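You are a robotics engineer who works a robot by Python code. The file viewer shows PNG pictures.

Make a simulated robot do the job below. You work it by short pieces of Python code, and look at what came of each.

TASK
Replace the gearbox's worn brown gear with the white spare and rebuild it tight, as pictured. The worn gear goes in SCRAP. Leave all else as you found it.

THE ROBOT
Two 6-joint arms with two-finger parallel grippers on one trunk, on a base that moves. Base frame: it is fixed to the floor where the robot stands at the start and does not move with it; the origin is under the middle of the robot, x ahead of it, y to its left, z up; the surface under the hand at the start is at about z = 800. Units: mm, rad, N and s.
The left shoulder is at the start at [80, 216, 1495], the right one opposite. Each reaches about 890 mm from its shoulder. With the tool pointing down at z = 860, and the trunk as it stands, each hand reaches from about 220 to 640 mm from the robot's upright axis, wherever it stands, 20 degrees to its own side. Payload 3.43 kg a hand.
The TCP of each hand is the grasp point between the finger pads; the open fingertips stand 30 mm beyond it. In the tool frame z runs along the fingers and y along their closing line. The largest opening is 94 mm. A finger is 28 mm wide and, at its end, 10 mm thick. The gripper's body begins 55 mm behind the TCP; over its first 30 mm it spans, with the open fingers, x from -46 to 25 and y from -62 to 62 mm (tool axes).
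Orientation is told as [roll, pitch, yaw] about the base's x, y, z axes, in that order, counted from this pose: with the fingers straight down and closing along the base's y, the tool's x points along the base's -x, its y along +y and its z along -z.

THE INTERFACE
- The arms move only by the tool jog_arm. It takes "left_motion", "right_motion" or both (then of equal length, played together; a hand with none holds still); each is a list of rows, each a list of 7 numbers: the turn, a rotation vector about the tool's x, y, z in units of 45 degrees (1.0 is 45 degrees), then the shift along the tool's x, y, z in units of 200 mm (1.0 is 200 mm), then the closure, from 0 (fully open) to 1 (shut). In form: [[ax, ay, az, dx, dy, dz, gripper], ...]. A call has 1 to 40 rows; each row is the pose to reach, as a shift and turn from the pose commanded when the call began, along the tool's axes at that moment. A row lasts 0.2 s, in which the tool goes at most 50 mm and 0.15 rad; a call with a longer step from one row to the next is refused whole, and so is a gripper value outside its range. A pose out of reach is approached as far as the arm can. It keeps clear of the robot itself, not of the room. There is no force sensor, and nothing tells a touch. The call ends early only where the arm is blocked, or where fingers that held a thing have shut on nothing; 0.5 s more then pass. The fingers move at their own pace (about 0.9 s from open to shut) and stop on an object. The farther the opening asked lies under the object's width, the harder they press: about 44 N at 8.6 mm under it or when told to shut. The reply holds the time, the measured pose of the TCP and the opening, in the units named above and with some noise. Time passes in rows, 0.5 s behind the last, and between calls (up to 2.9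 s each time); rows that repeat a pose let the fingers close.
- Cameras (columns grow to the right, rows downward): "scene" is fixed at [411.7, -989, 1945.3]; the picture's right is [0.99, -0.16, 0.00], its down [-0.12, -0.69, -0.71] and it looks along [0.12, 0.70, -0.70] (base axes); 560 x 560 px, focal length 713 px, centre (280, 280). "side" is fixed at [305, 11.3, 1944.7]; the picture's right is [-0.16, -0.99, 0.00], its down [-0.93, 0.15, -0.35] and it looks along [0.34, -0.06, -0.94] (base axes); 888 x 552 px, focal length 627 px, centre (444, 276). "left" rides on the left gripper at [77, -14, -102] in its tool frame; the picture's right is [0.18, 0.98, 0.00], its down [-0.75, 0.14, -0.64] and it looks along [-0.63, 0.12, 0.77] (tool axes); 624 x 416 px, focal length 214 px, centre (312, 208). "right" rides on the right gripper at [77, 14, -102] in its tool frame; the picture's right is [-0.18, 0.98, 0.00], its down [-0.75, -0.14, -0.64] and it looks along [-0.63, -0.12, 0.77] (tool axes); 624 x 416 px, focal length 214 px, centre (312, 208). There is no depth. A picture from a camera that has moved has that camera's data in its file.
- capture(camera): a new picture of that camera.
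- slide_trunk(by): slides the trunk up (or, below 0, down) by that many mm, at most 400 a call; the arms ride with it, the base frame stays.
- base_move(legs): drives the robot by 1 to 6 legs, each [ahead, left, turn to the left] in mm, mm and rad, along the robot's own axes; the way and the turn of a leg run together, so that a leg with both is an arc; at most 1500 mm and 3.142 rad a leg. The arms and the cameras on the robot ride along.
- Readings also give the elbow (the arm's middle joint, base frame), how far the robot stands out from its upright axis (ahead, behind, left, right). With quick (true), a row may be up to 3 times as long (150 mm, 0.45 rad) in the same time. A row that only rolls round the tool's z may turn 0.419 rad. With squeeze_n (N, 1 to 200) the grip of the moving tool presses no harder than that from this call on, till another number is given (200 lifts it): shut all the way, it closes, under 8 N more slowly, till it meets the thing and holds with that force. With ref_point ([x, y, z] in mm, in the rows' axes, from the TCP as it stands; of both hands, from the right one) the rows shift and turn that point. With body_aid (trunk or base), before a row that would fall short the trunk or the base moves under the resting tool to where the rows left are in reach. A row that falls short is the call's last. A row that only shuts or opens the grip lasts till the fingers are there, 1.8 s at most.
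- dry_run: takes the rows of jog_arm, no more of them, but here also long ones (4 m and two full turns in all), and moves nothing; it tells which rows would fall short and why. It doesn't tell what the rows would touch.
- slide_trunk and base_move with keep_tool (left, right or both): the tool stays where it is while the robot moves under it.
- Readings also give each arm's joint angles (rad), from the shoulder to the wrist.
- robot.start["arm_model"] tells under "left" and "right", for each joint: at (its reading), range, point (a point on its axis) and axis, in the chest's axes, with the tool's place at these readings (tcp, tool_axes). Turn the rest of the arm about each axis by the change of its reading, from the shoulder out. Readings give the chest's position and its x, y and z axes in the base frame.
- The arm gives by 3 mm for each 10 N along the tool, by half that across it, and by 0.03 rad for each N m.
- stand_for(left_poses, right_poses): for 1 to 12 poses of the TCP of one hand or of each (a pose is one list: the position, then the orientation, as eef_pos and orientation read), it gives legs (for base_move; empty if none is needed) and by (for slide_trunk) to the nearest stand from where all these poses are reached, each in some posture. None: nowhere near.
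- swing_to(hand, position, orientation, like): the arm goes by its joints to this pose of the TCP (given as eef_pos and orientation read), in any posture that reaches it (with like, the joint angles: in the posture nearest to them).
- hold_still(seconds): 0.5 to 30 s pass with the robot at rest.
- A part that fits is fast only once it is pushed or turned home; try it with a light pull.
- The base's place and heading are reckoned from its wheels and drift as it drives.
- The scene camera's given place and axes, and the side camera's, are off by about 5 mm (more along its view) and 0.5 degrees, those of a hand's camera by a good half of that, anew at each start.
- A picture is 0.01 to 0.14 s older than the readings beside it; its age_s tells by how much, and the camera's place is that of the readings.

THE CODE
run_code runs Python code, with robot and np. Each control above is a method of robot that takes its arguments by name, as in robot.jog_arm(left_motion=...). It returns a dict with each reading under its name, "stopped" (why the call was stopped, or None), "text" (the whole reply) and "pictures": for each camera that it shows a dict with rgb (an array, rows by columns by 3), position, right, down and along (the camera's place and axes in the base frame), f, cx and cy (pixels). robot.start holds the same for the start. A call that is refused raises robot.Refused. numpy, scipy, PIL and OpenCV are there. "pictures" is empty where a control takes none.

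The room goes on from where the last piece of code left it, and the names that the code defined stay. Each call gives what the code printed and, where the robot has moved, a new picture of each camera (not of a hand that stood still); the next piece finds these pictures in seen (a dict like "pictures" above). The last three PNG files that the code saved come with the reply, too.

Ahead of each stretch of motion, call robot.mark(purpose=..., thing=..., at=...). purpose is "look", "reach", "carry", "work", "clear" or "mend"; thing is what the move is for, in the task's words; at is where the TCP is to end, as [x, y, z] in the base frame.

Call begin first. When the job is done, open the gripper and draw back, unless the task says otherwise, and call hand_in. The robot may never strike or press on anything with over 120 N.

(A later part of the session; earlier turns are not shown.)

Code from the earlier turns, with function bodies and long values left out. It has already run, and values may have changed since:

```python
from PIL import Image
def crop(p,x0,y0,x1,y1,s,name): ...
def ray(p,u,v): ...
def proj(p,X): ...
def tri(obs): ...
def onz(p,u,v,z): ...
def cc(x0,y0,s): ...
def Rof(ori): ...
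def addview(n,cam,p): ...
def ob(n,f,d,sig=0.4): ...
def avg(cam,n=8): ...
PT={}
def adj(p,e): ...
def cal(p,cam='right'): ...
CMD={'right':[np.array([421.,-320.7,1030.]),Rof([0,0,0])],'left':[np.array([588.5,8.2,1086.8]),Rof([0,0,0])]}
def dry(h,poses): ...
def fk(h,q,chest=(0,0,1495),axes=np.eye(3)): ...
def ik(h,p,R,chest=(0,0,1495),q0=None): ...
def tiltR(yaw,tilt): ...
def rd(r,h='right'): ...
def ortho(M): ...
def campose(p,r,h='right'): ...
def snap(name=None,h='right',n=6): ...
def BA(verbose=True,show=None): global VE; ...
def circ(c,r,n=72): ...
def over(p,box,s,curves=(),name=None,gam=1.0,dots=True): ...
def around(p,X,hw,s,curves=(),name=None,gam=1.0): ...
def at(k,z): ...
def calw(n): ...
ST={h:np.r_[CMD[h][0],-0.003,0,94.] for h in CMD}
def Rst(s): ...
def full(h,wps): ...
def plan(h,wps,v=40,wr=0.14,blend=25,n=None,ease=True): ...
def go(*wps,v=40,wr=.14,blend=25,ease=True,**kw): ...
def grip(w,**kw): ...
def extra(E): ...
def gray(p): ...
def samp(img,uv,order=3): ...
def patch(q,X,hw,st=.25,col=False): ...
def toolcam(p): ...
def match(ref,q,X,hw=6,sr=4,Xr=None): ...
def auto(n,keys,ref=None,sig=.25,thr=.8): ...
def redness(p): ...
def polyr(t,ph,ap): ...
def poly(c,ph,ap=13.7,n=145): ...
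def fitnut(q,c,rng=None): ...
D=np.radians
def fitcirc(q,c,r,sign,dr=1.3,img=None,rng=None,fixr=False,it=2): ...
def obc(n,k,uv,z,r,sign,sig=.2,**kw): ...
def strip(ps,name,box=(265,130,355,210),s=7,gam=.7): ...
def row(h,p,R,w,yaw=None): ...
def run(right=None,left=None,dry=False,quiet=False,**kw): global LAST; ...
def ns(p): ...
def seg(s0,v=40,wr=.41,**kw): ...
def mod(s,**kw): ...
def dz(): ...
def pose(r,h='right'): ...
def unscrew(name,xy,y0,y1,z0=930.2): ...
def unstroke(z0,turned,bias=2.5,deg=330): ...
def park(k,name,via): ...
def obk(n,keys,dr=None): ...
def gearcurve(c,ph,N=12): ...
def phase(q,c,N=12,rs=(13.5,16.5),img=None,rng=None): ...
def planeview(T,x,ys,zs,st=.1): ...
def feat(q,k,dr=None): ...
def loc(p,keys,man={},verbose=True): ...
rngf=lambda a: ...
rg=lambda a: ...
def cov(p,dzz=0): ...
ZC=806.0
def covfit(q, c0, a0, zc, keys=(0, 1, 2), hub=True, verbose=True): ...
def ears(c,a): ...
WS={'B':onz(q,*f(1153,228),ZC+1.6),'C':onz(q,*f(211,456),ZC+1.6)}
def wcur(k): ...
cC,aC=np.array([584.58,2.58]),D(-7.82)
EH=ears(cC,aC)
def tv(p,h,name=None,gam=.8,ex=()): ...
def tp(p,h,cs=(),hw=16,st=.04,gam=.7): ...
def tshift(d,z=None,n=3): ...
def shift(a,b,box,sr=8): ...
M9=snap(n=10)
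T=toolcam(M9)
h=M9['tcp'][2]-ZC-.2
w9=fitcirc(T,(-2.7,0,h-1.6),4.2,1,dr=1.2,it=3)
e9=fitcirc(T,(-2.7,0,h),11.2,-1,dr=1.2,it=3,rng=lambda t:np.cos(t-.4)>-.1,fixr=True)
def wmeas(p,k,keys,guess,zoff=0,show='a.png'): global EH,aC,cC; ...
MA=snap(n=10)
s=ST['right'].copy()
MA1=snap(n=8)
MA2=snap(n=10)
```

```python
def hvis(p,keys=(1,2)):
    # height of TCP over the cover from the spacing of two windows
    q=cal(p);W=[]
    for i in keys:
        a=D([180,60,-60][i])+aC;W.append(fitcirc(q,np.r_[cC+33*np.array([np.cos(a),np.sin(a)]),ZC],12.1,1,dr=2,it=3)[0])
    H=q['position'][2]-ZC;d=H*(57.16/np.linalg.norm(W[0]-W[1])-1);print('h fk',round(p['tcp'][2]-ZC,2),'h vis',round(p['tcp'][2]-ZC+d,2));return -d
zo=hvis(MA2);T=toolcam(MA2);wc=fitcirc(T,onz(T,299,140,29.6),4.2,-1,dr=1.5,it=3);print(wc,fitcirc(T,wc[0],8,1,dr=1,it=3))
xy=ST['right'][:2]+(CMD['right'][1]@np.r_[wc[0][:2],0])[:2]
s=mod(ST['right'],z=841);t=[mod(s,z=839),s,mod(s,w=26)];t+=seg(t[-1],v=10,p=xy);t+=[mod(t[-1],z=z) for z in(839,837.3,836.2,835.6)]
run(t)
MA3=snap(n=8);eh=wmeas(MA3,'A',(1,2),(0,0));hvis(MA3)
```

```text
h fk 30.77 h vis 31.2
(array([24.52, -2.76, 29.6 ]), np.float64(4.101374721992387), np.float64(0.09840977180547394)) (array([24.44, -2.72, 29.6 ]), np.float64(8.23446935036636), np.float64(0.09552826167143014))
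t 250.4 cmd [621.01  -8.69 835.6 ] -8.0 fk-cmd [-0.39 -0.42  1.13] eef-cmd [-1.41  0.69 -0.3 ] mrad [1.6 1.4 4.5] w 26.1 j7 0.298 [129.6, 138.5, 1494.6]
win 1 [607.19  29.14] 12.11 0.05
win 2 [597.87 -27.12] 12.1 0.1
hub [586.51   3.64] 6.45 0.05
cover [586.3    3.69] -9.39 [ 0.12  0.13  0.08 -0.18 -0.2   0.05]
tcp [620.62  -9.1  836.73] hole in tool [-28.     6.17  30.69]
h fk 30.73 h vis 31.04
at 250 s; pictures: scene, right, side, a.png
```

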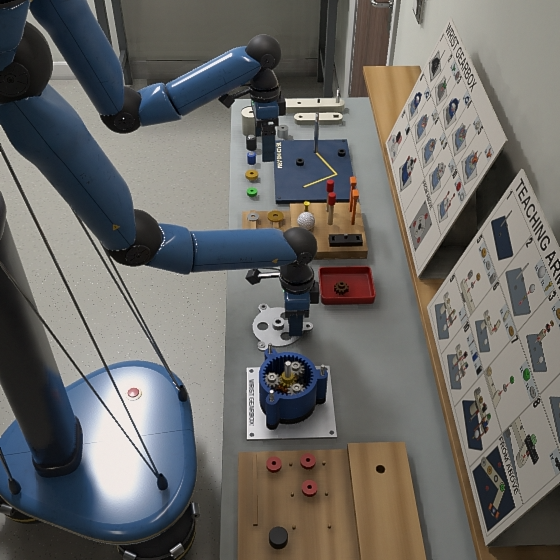

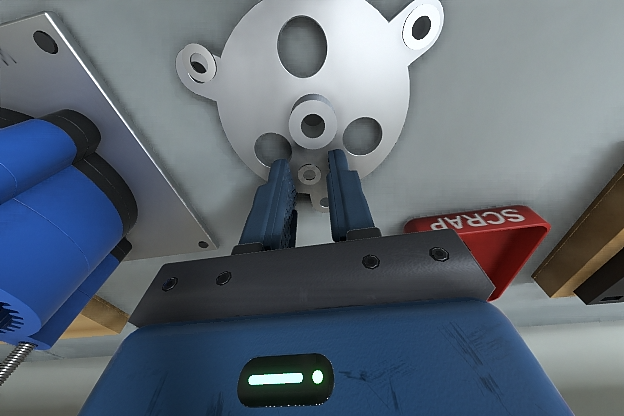

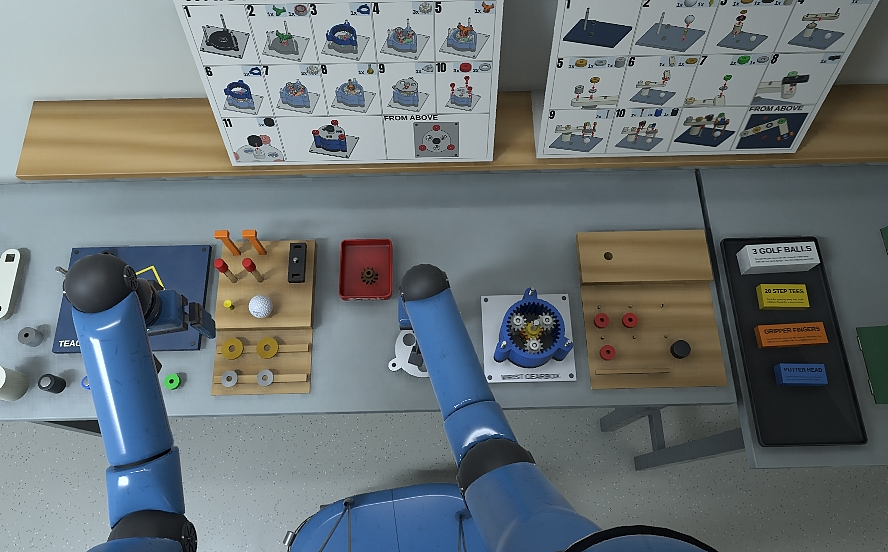

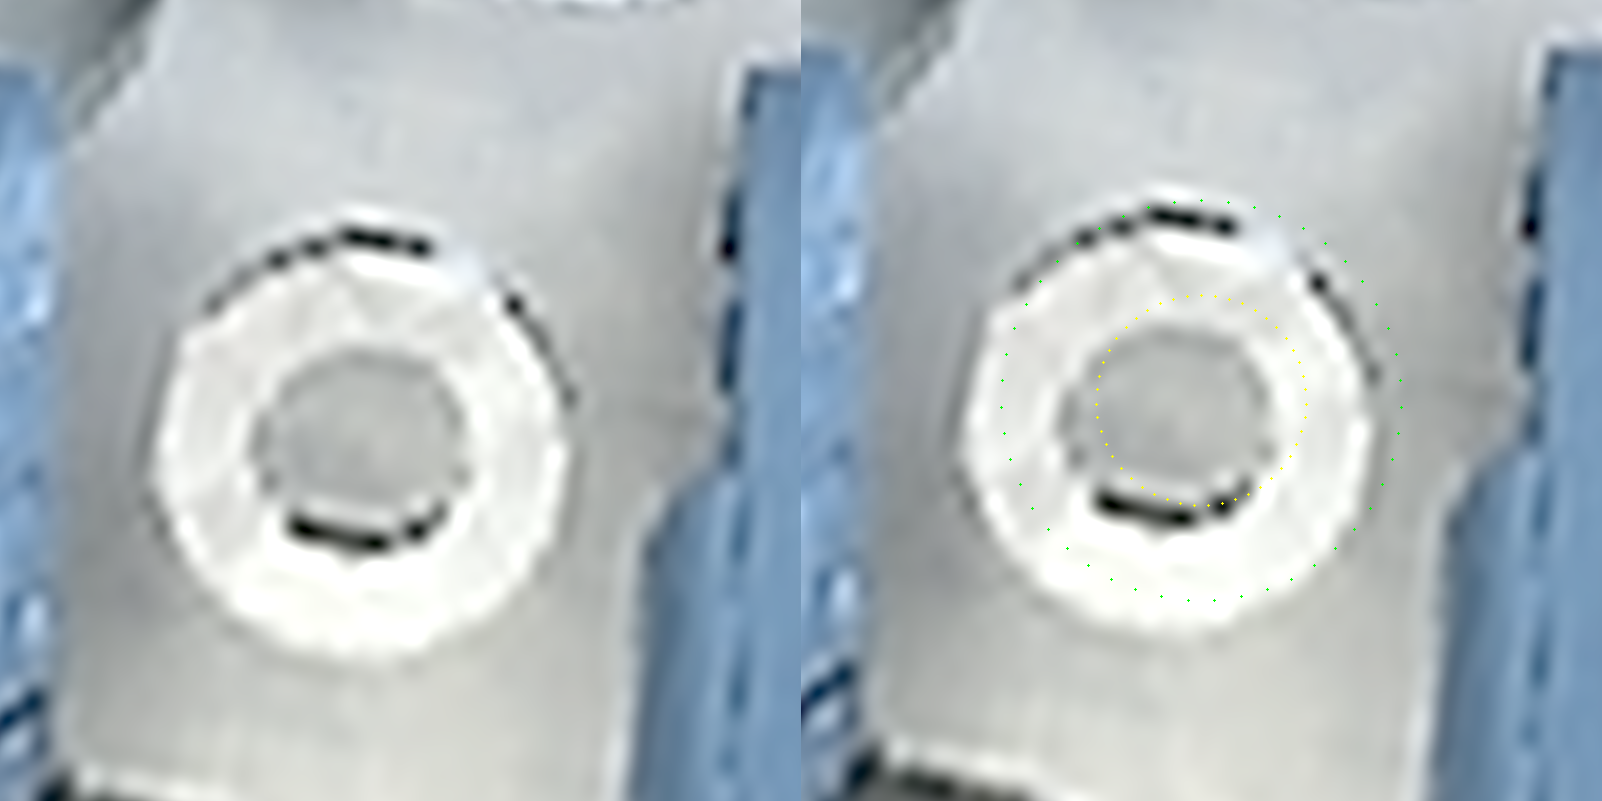

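```python
T=toolcam(MA3);wc=fitcirc(T,(-1,-1.6,29.3),4.2,-1,dr=1.2,it=3);wo=fitcirc(T,(-1,-1.6,29.3),8.1,-1,dr=1,it=3);print(wc,wo)
wt=np.array([-1.0,-1.55]);Rm=CMD['right'][1]
Wc=ST['right'][:2]+(Rm@np.r_[wt,0])[:2];Hc=ST['right'][:2]+(Rm@np.r_[eh[:2],0])[:2]
u=(Hc-Wc);L=np.linalg.norm(u);u/=L;ya=np.arctan2(u[1],u[0])+np.pi/2;print(Wc,Hc,L,np.degrees(ya))
s=mod(ST['right'],z=839);t=[s];t+=seg(s,wr=.3,yaw=ya,p=Wc+2*u)
t+=[mod(t[-1],z=837.5),mod(t[-1],z=836.7)];t+=seg(t[-1],v=3.5,p=Wc+u*(6+L-8))
try: run(t)
except robot.Refused as e:
    print(e);t=[s]+seg(s,wr=.3,yaw=ya);t+=[mod(t[-1],z=837.5),mod(t[-1],z=836.7)];t+=seg(t[-1],v=3.5,p=Wc+u*(6+L-8));run(t)
MA4=snap(n=10);print(MA4['tcp'])
def both(p,h=31.1,e=(0,0),w=(0,0),name='a.png',gam=.9): Image.fromarray(np.hstack([tp(p,h,[(e,11),(e,4.9)],gam=gam),tp(p,h-1.6,[(w,8),(w,4.2)],gam=gam)])).save(name)
both(MA4,e=(0,-2),w=(0,6))
```

```text
(array([-1.23, -1.23, 29.3 ]), np.float64(3.3200209155122202), np.float64(0.13808331689251063)) (array([-1.32, -1.37, 29.3 ]), np.float64(7.998895560980332), np.float64(0.05365272270644805))
[621.79 -10.36] [649.6   -6.47] 28.079926182725767 97.9631086160027
t 255.2 cmd [647.62  -6.75 836.7 ] 98.0 fk-cmd [-1.15 -1.3  -0.52] eef-cmd [ 0.78  0.35 -1.2 ] mrad [ 1.1  4.3 -2. ] w 26.1 j7 -1.552 [130.0, 138.3, 1494.5]
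[646.46  -8.04 836.18]
at 255 s; pictures: scene, right, side, a.png
```

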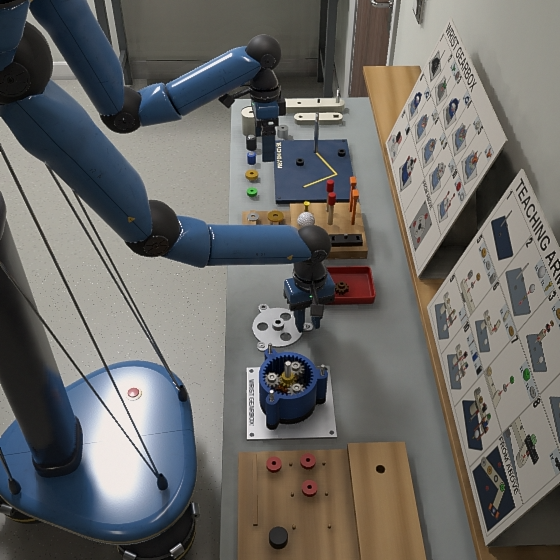

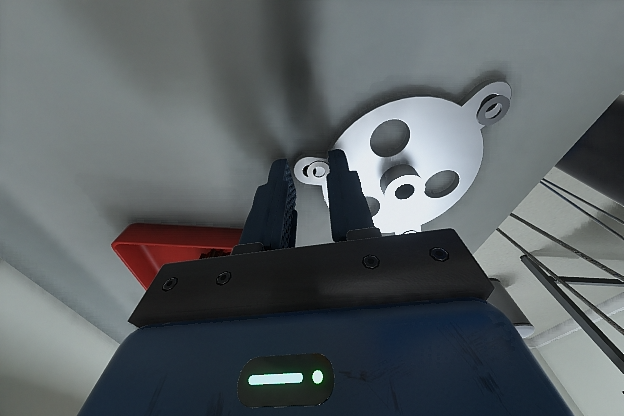

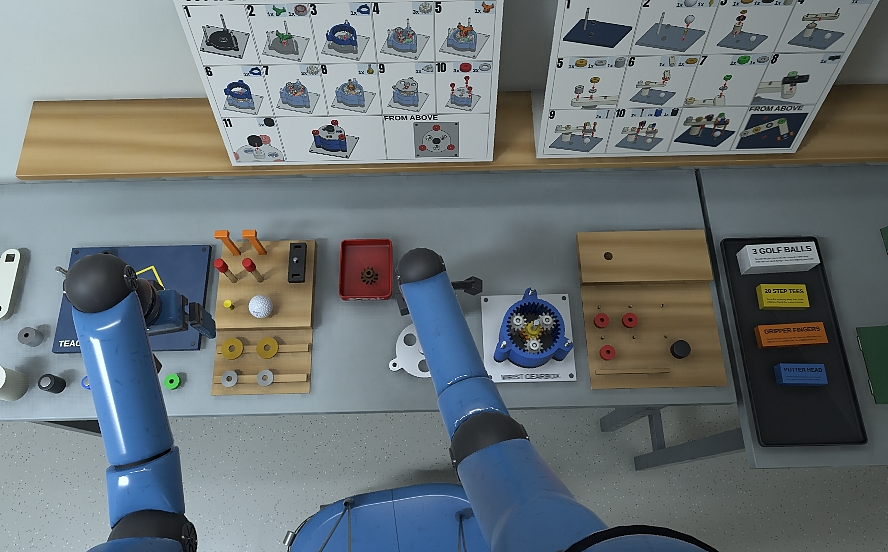

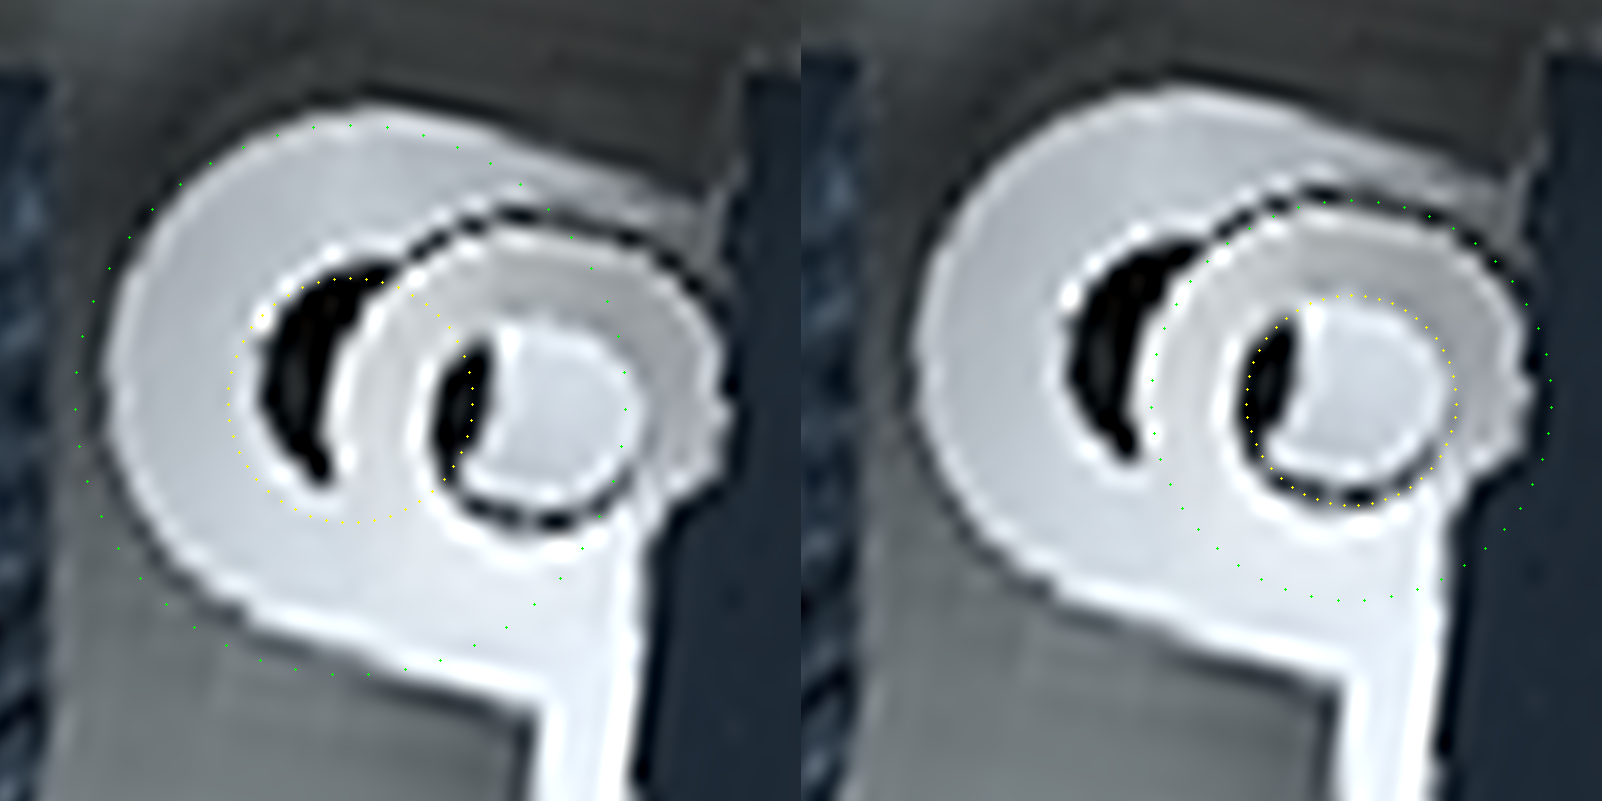

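```python
MA5=snap(n=10)
both(MA5,e=(0.9,-1.0),w=(0,5.8))
Image.fromarray(np.clip(MA5['rgb'],0,255).astype(np.uint8)).resize((1248,832),Image.LANCZOS).save('b.png')
```

```text
at 255 s; pictures: a.png, b.png
```

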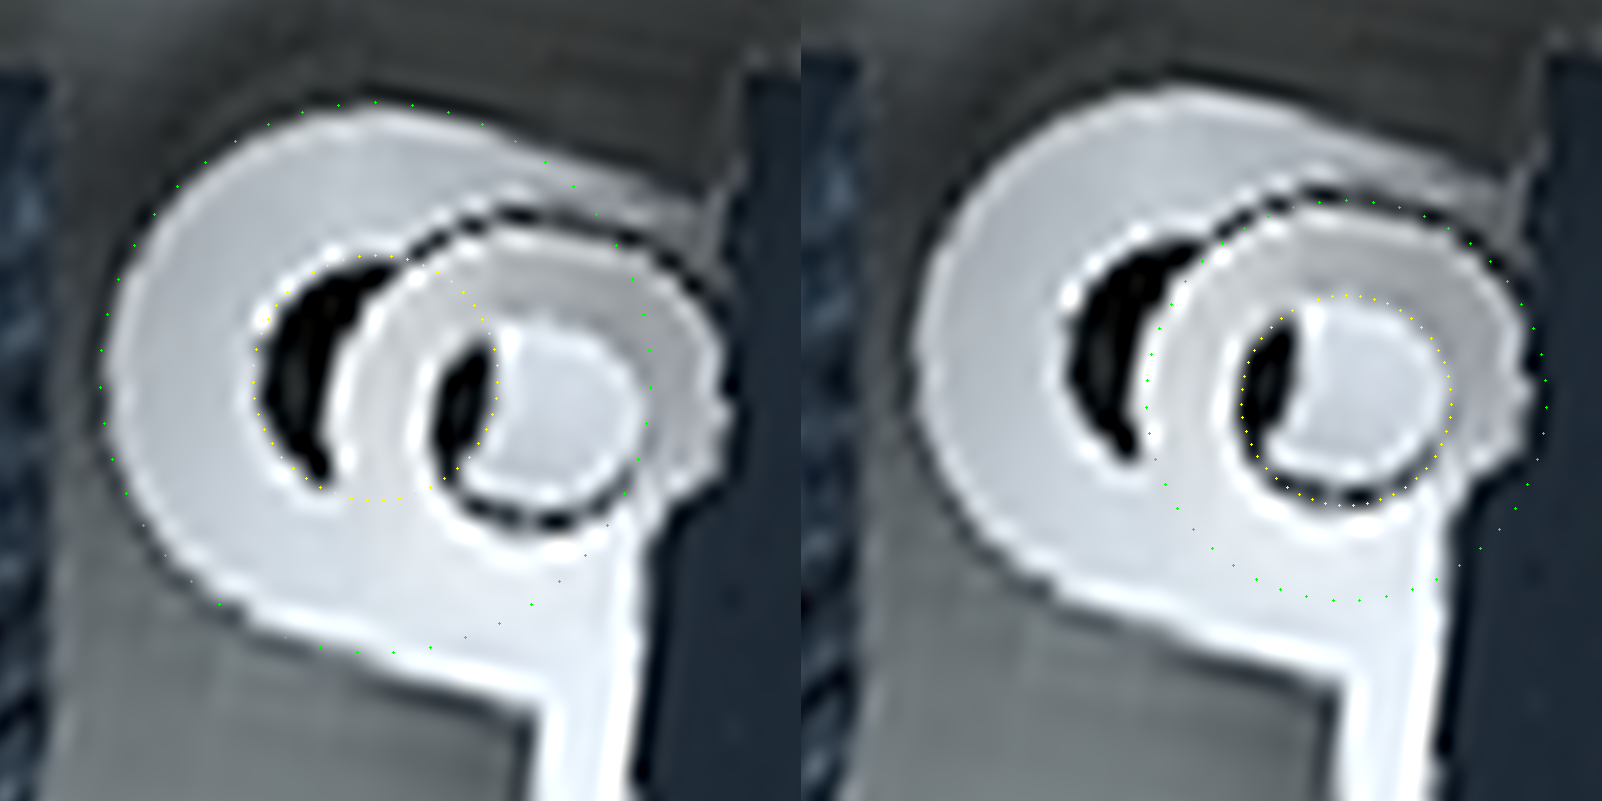

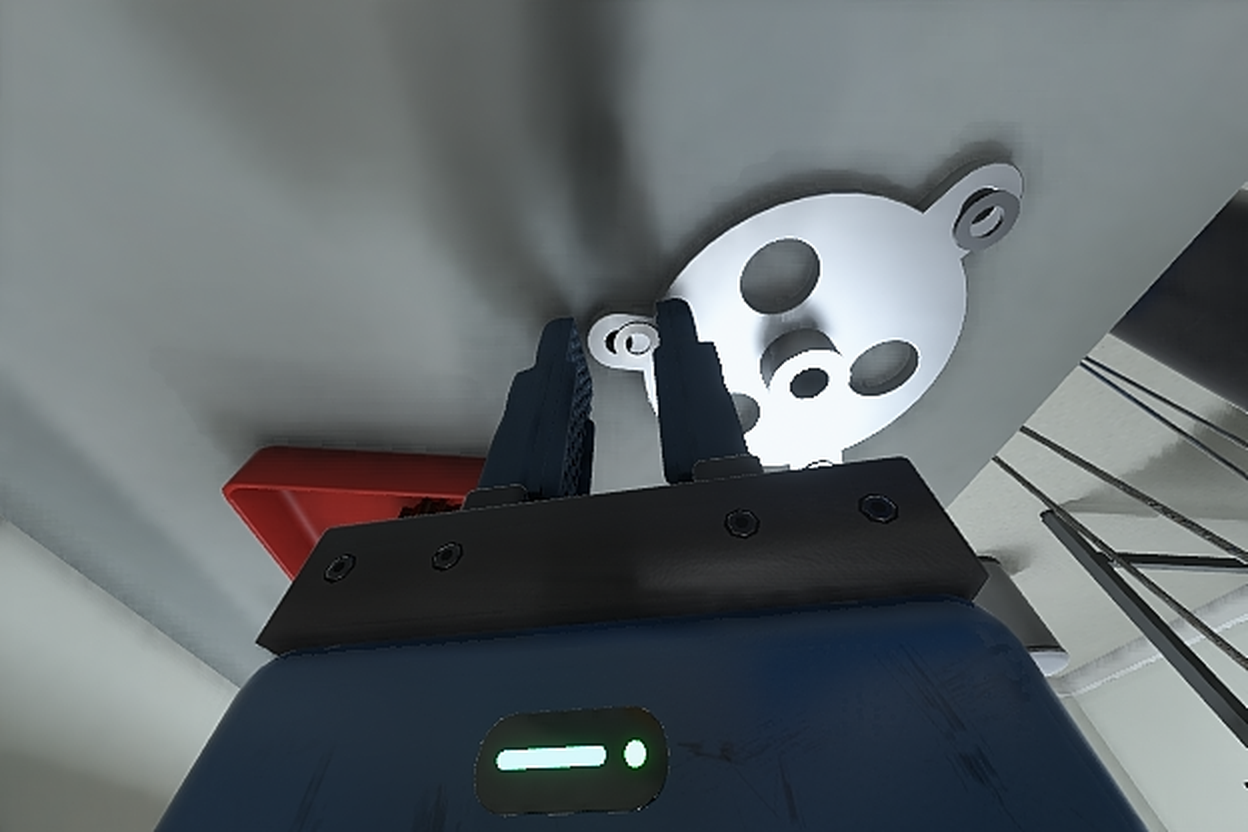

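```python
robot.mark(purpose='mend',thing='washer on the cover',at=[653.7,-6.8,836.7])
tshift((0.85,-6.2),n=5)
MA6=snap(n=10)
both(MA6,e=(0.05,5.2),w=(0,5.8))
```

```text
t 256.9 cmd [653.87  -6.73 836.7 ] 98.0 fk-cmd [-1.11 -0.32  0.04] eef-cmd [ 0.73  0.33 -0.2 ] mrad [ 1.1  4.3 -1. ] w 26.1 j7 -1.553 [130.0, 138.2, 1494.5]
at 257 s; pictures: scene, right, side, a.png
```

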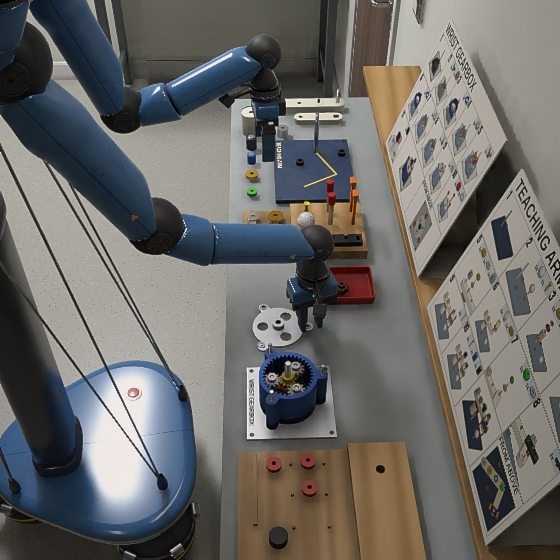

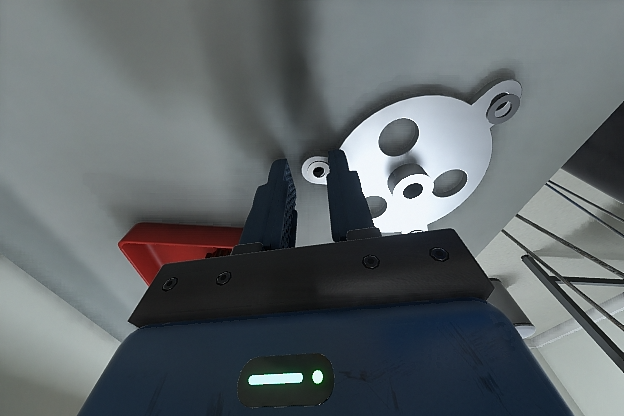

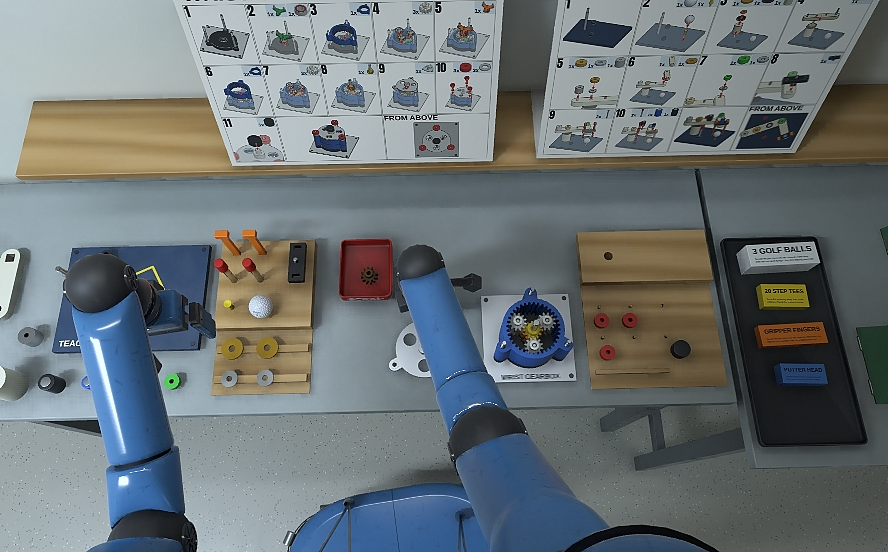

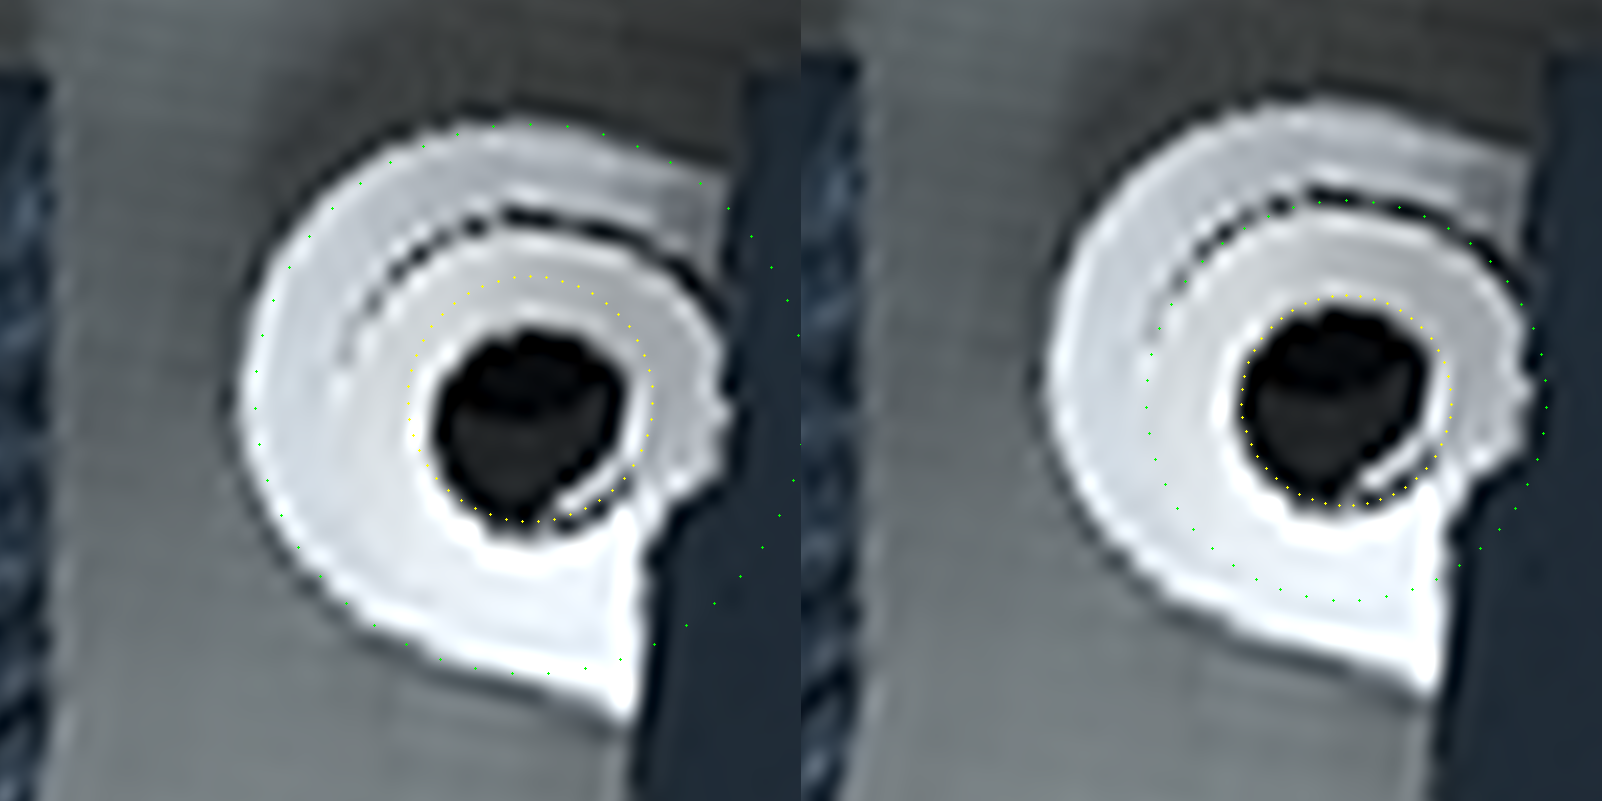

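```python
tshift((0.45,-1.4),n=2)
MA7=snap(n=10)
both(MA7,e=(0.0,5.7),w=(-0.1,5.75))
```

```text
t 257.6 cmd [655.32  -6.98 836.7 ] 98.0 fk-cmd [-2.24 -1.64 -0.53] eef-cmd [-1.62 -1.02 -0.1 ] mrad [ 1.9  5.5 -1.3] w 26.1 j7 -1.557 [129.8, 138.3, 1494.5]
at 258 s; pictures: scene, side, a.png
```

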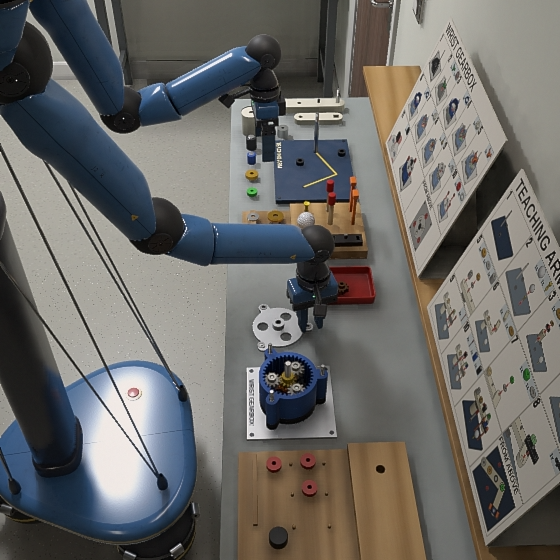

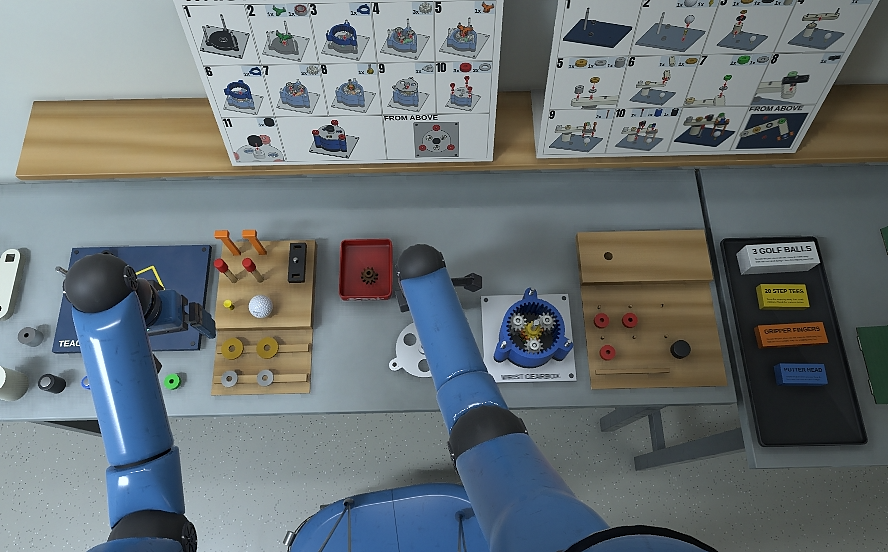

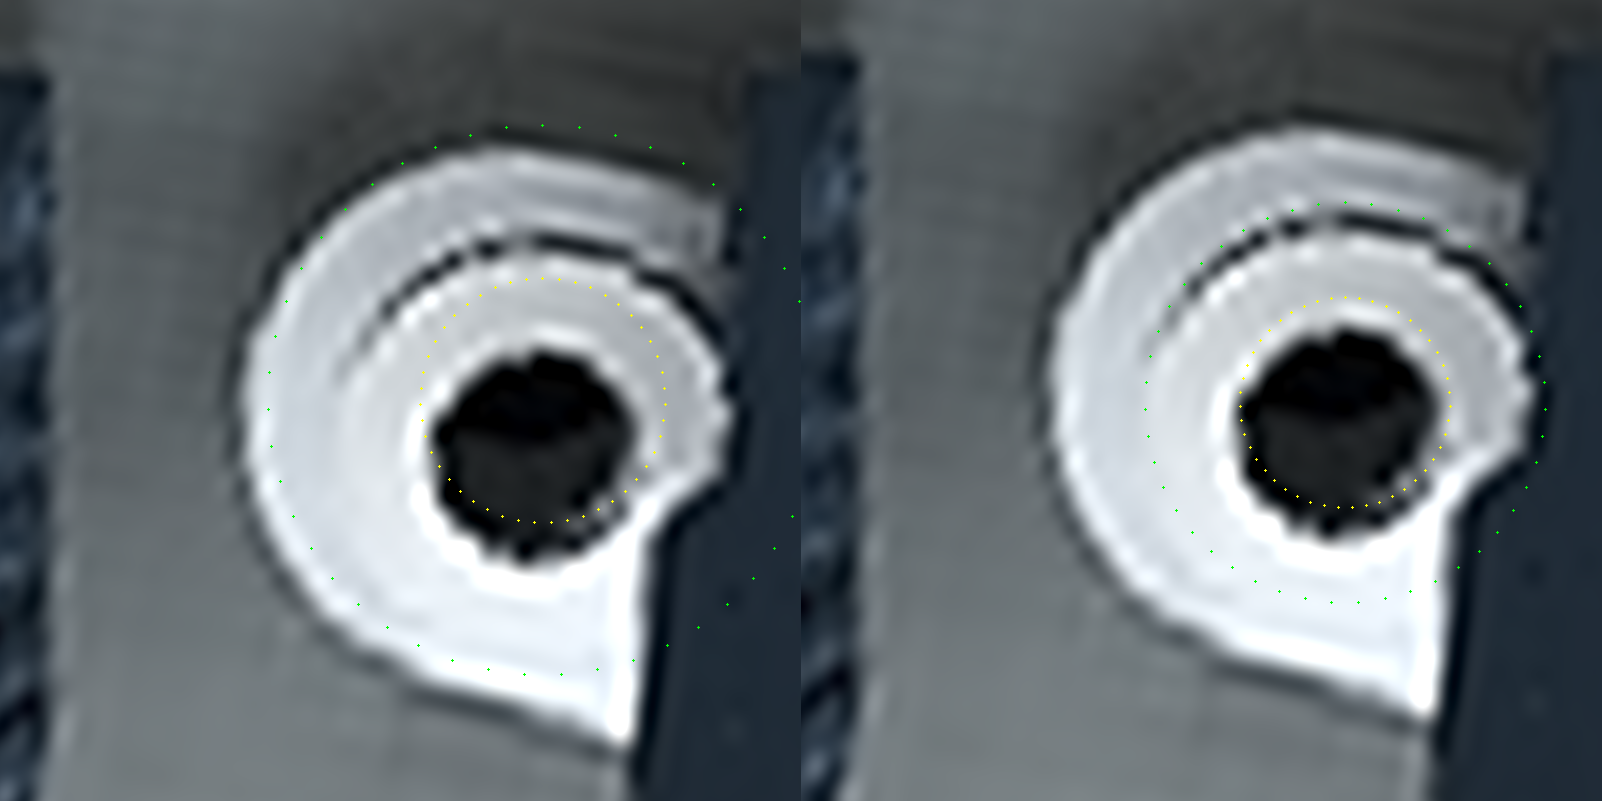

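```python
tshift((0.2,-0.8),n=2)
MA8=snap(n=10)
both(MA8,e=(-0.6,5.4),w=(-1.1,5.5))
```

```text
t 258.3 cmd [656.14  -7.07 836.7 ] 98.0 fk-cmd [-1.98 -1.59 -0.35] eef-cmd [-1.94 -0.93 -0.1 ] mrad [ 1.1  4.3 -1. ] w 26.1 j7 -1.557 [129.6, 138.4, 1494.6]
at 258 s; pictures: scene, side, a.png
```

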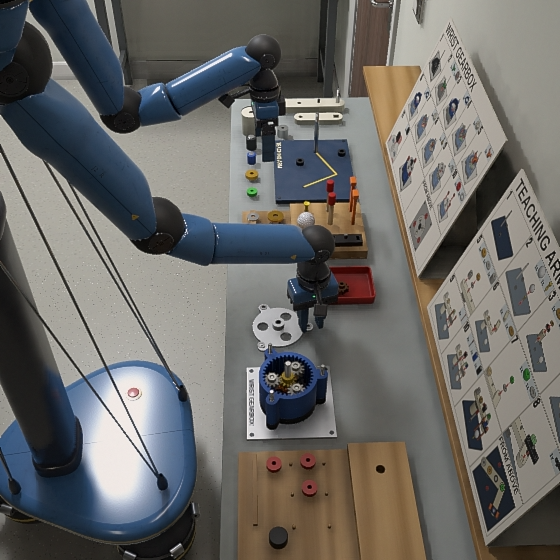

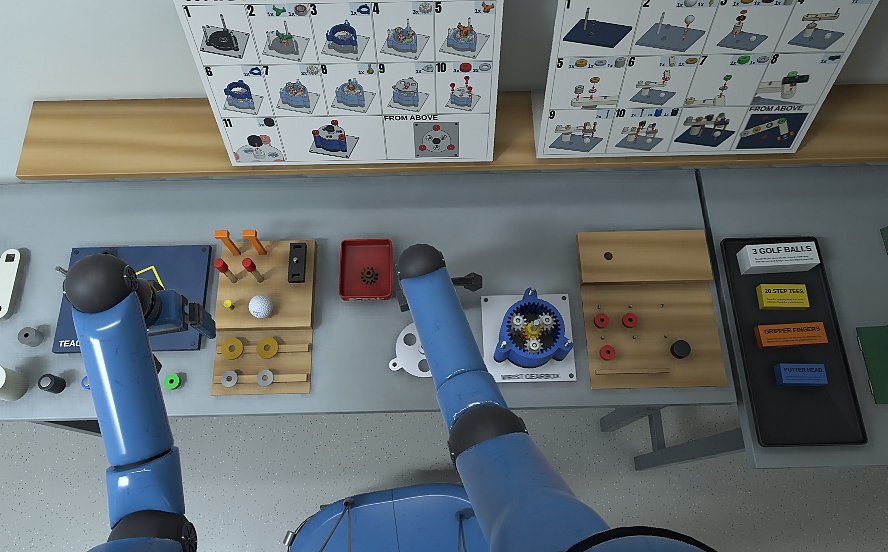

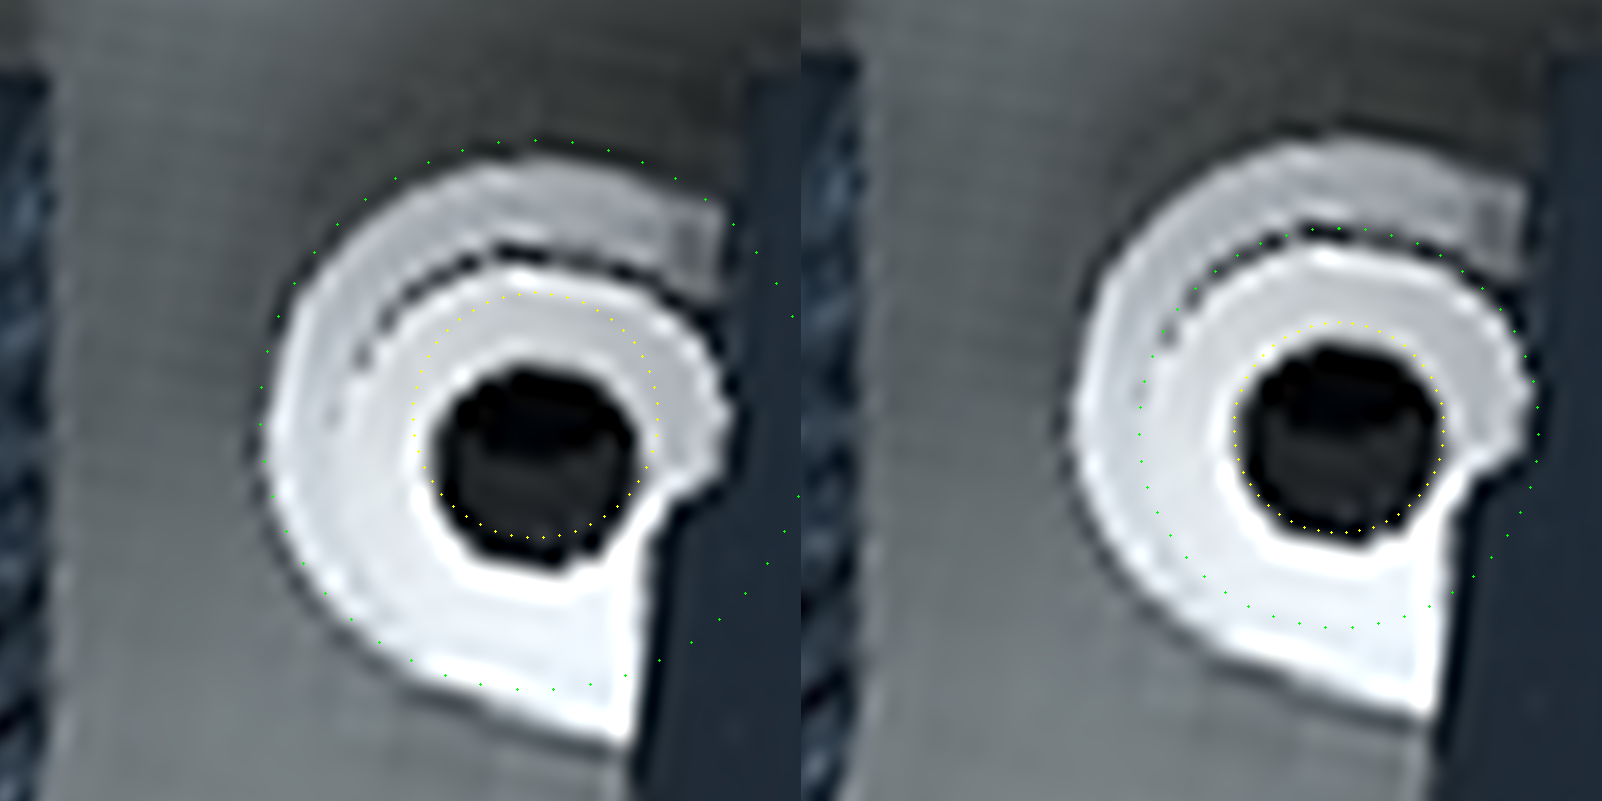

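```python
best=[]
for nm_ in ['V1','V2','V3','V4','V5','W0','W1','W2','W3','W4','W5','W6','Y3','Y4','Y5','Y6','Y7','Y8']:
    p=globals()[nm_]
    if not isinstance(p,dict) or 'position' not in p: continue
    q=cal(p)
    for k in 'ABC':
        u,v=proj(q,PT[k]);d=np.linalg.norm(PT[k]-q['position'])
        if 15<u<609 and 15<v<230: best.append((d,nm_,k,u,v))
best.sort();print(best[:12])
ims=[]
for d,nm_,k,u,v in best[:1]+best[3:4]+best[7:8]+best[11:12]:
    p=globals()[nm_];im=Image.fromarray(np.clip(p['rgb'],0,255).astype(np.uint8)).crop((int(u)-25,int(v)-25,int(u)+25,int(v)+25)).resize((400,400),Image.BICUBIC);ims.append(np.array(im))
Image.fromarray(((np.hstack(ims)/255)**.7*255).astype(np.uint8)).save('a.png')
```

```text
[(np.float64(127.13929593348114), 'V1', 'B', np.float64(406.30780381003143), np.float64(118.35523089646534)), (np.float64(127.7045402951464), 'V2', 'B', np.float64(405.7390031691773), np.float64(119.0419646148208)), (np.float64(131.19439195493428), 'Y6', 'B', np.float64(413.7168495927251), np.float64(201.97170920852932)), (np.float64(131.20401962754568), 'Y7', 'B', np.float64(412.8248938227122), np.float64(202.21236272509148)), (np.float64(131.76882010904328), 'W4', 'B', np.float64(410.521390489389), np.float64(201.920641942213)), (np.float64(132.16528090155802), 'W3', 'B', np.float64(410.9778409060427), np.float64(200.95694774163147)), (np.float64(133.1244763773633), 'Y5', 'B', np.float64(407.51334204999375), np.float64(199.76367556262423)), (np.float64(135.51425711987775), 'W2', 'B', np.float64(409.9472215194564), np.float64(195.18591784356875)), (np.float64(137.79019086497124), 'V3', 'B', np.float64(400.17328981384816), np.float64(112.8198703283055)), (np.float64(138.1584017963759), 'W5', 'B', np.float64(405.0830321916465), np.float64(192.74833060805514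)), (np.float64(139.27742693532383), 'V1', 'C', np.float64(205.35982855130322), np.float64(155.5541043902918)), (np.float64(139.87118710872912), 'V2', 'C', np.float64(205.98457056278494), np.float64(155.94465723361097))]
at 258 s; pictures: a.png
```

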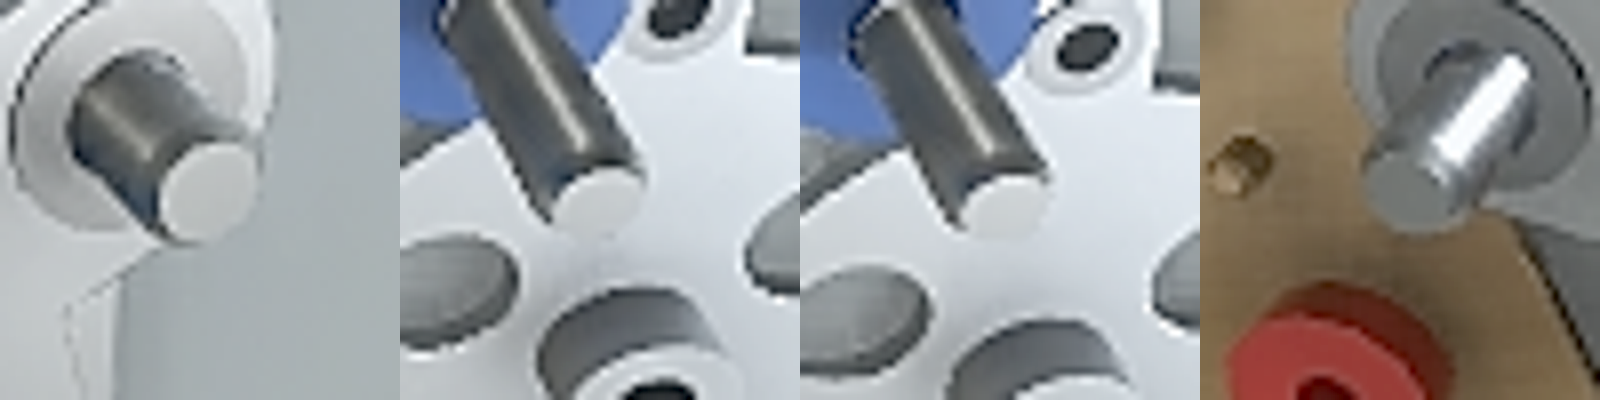

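```python
s=ST['right'].copy();uy=CMD['right'][1][:2,1]
uC=np.array([np.cos(D(138.6)),np.sin(D(138.6))]);wC=np.array([542.7,-42.3]);tC=wC-2.0*uC
robot.mark(purpose='mend',thing='washer on the cover',at=[*tC,836.7])
b=s[:2]+3.5*uy
t=[mod(s,x=b[0],y=b[1],z=837),mod(s,x=b[0],y=b[1],z=840)]
keep=ST['right'].copy();ST['right']=t[-1].copy();t+=list(plan('right',[dict(z=866),dict(p=(*tC,866),yaw=D(48.6)),dict(z=842)],30,.14,15));ST['right']=keep
run(t)
MC=snap(n=10)
Image.fromarray(np.clip(MC['rgb'],0,255).astype(np.uint8)).resize((1248,832),Image.LANCZOS).save('b.png')
print(MC['tcp'])
both(MC,h=36.4,e=(0,-3.2),w=(0,2))
```

```text
t 261.0 cmd [544.2  -43.62 842.  ] 48.6 fk-cmd [-0.88 -1.44 -0.23] eef-cmd [-1.1   0.12 -0.7 ] mrad [-3.  -1.2  0.6] w 26.1 j7 -0.75 [130.4, 138.9, 1494.7]
[543.32 -45.06 841.77]
at 261 s; pictures: scene, right, side, b.png, a.png
```

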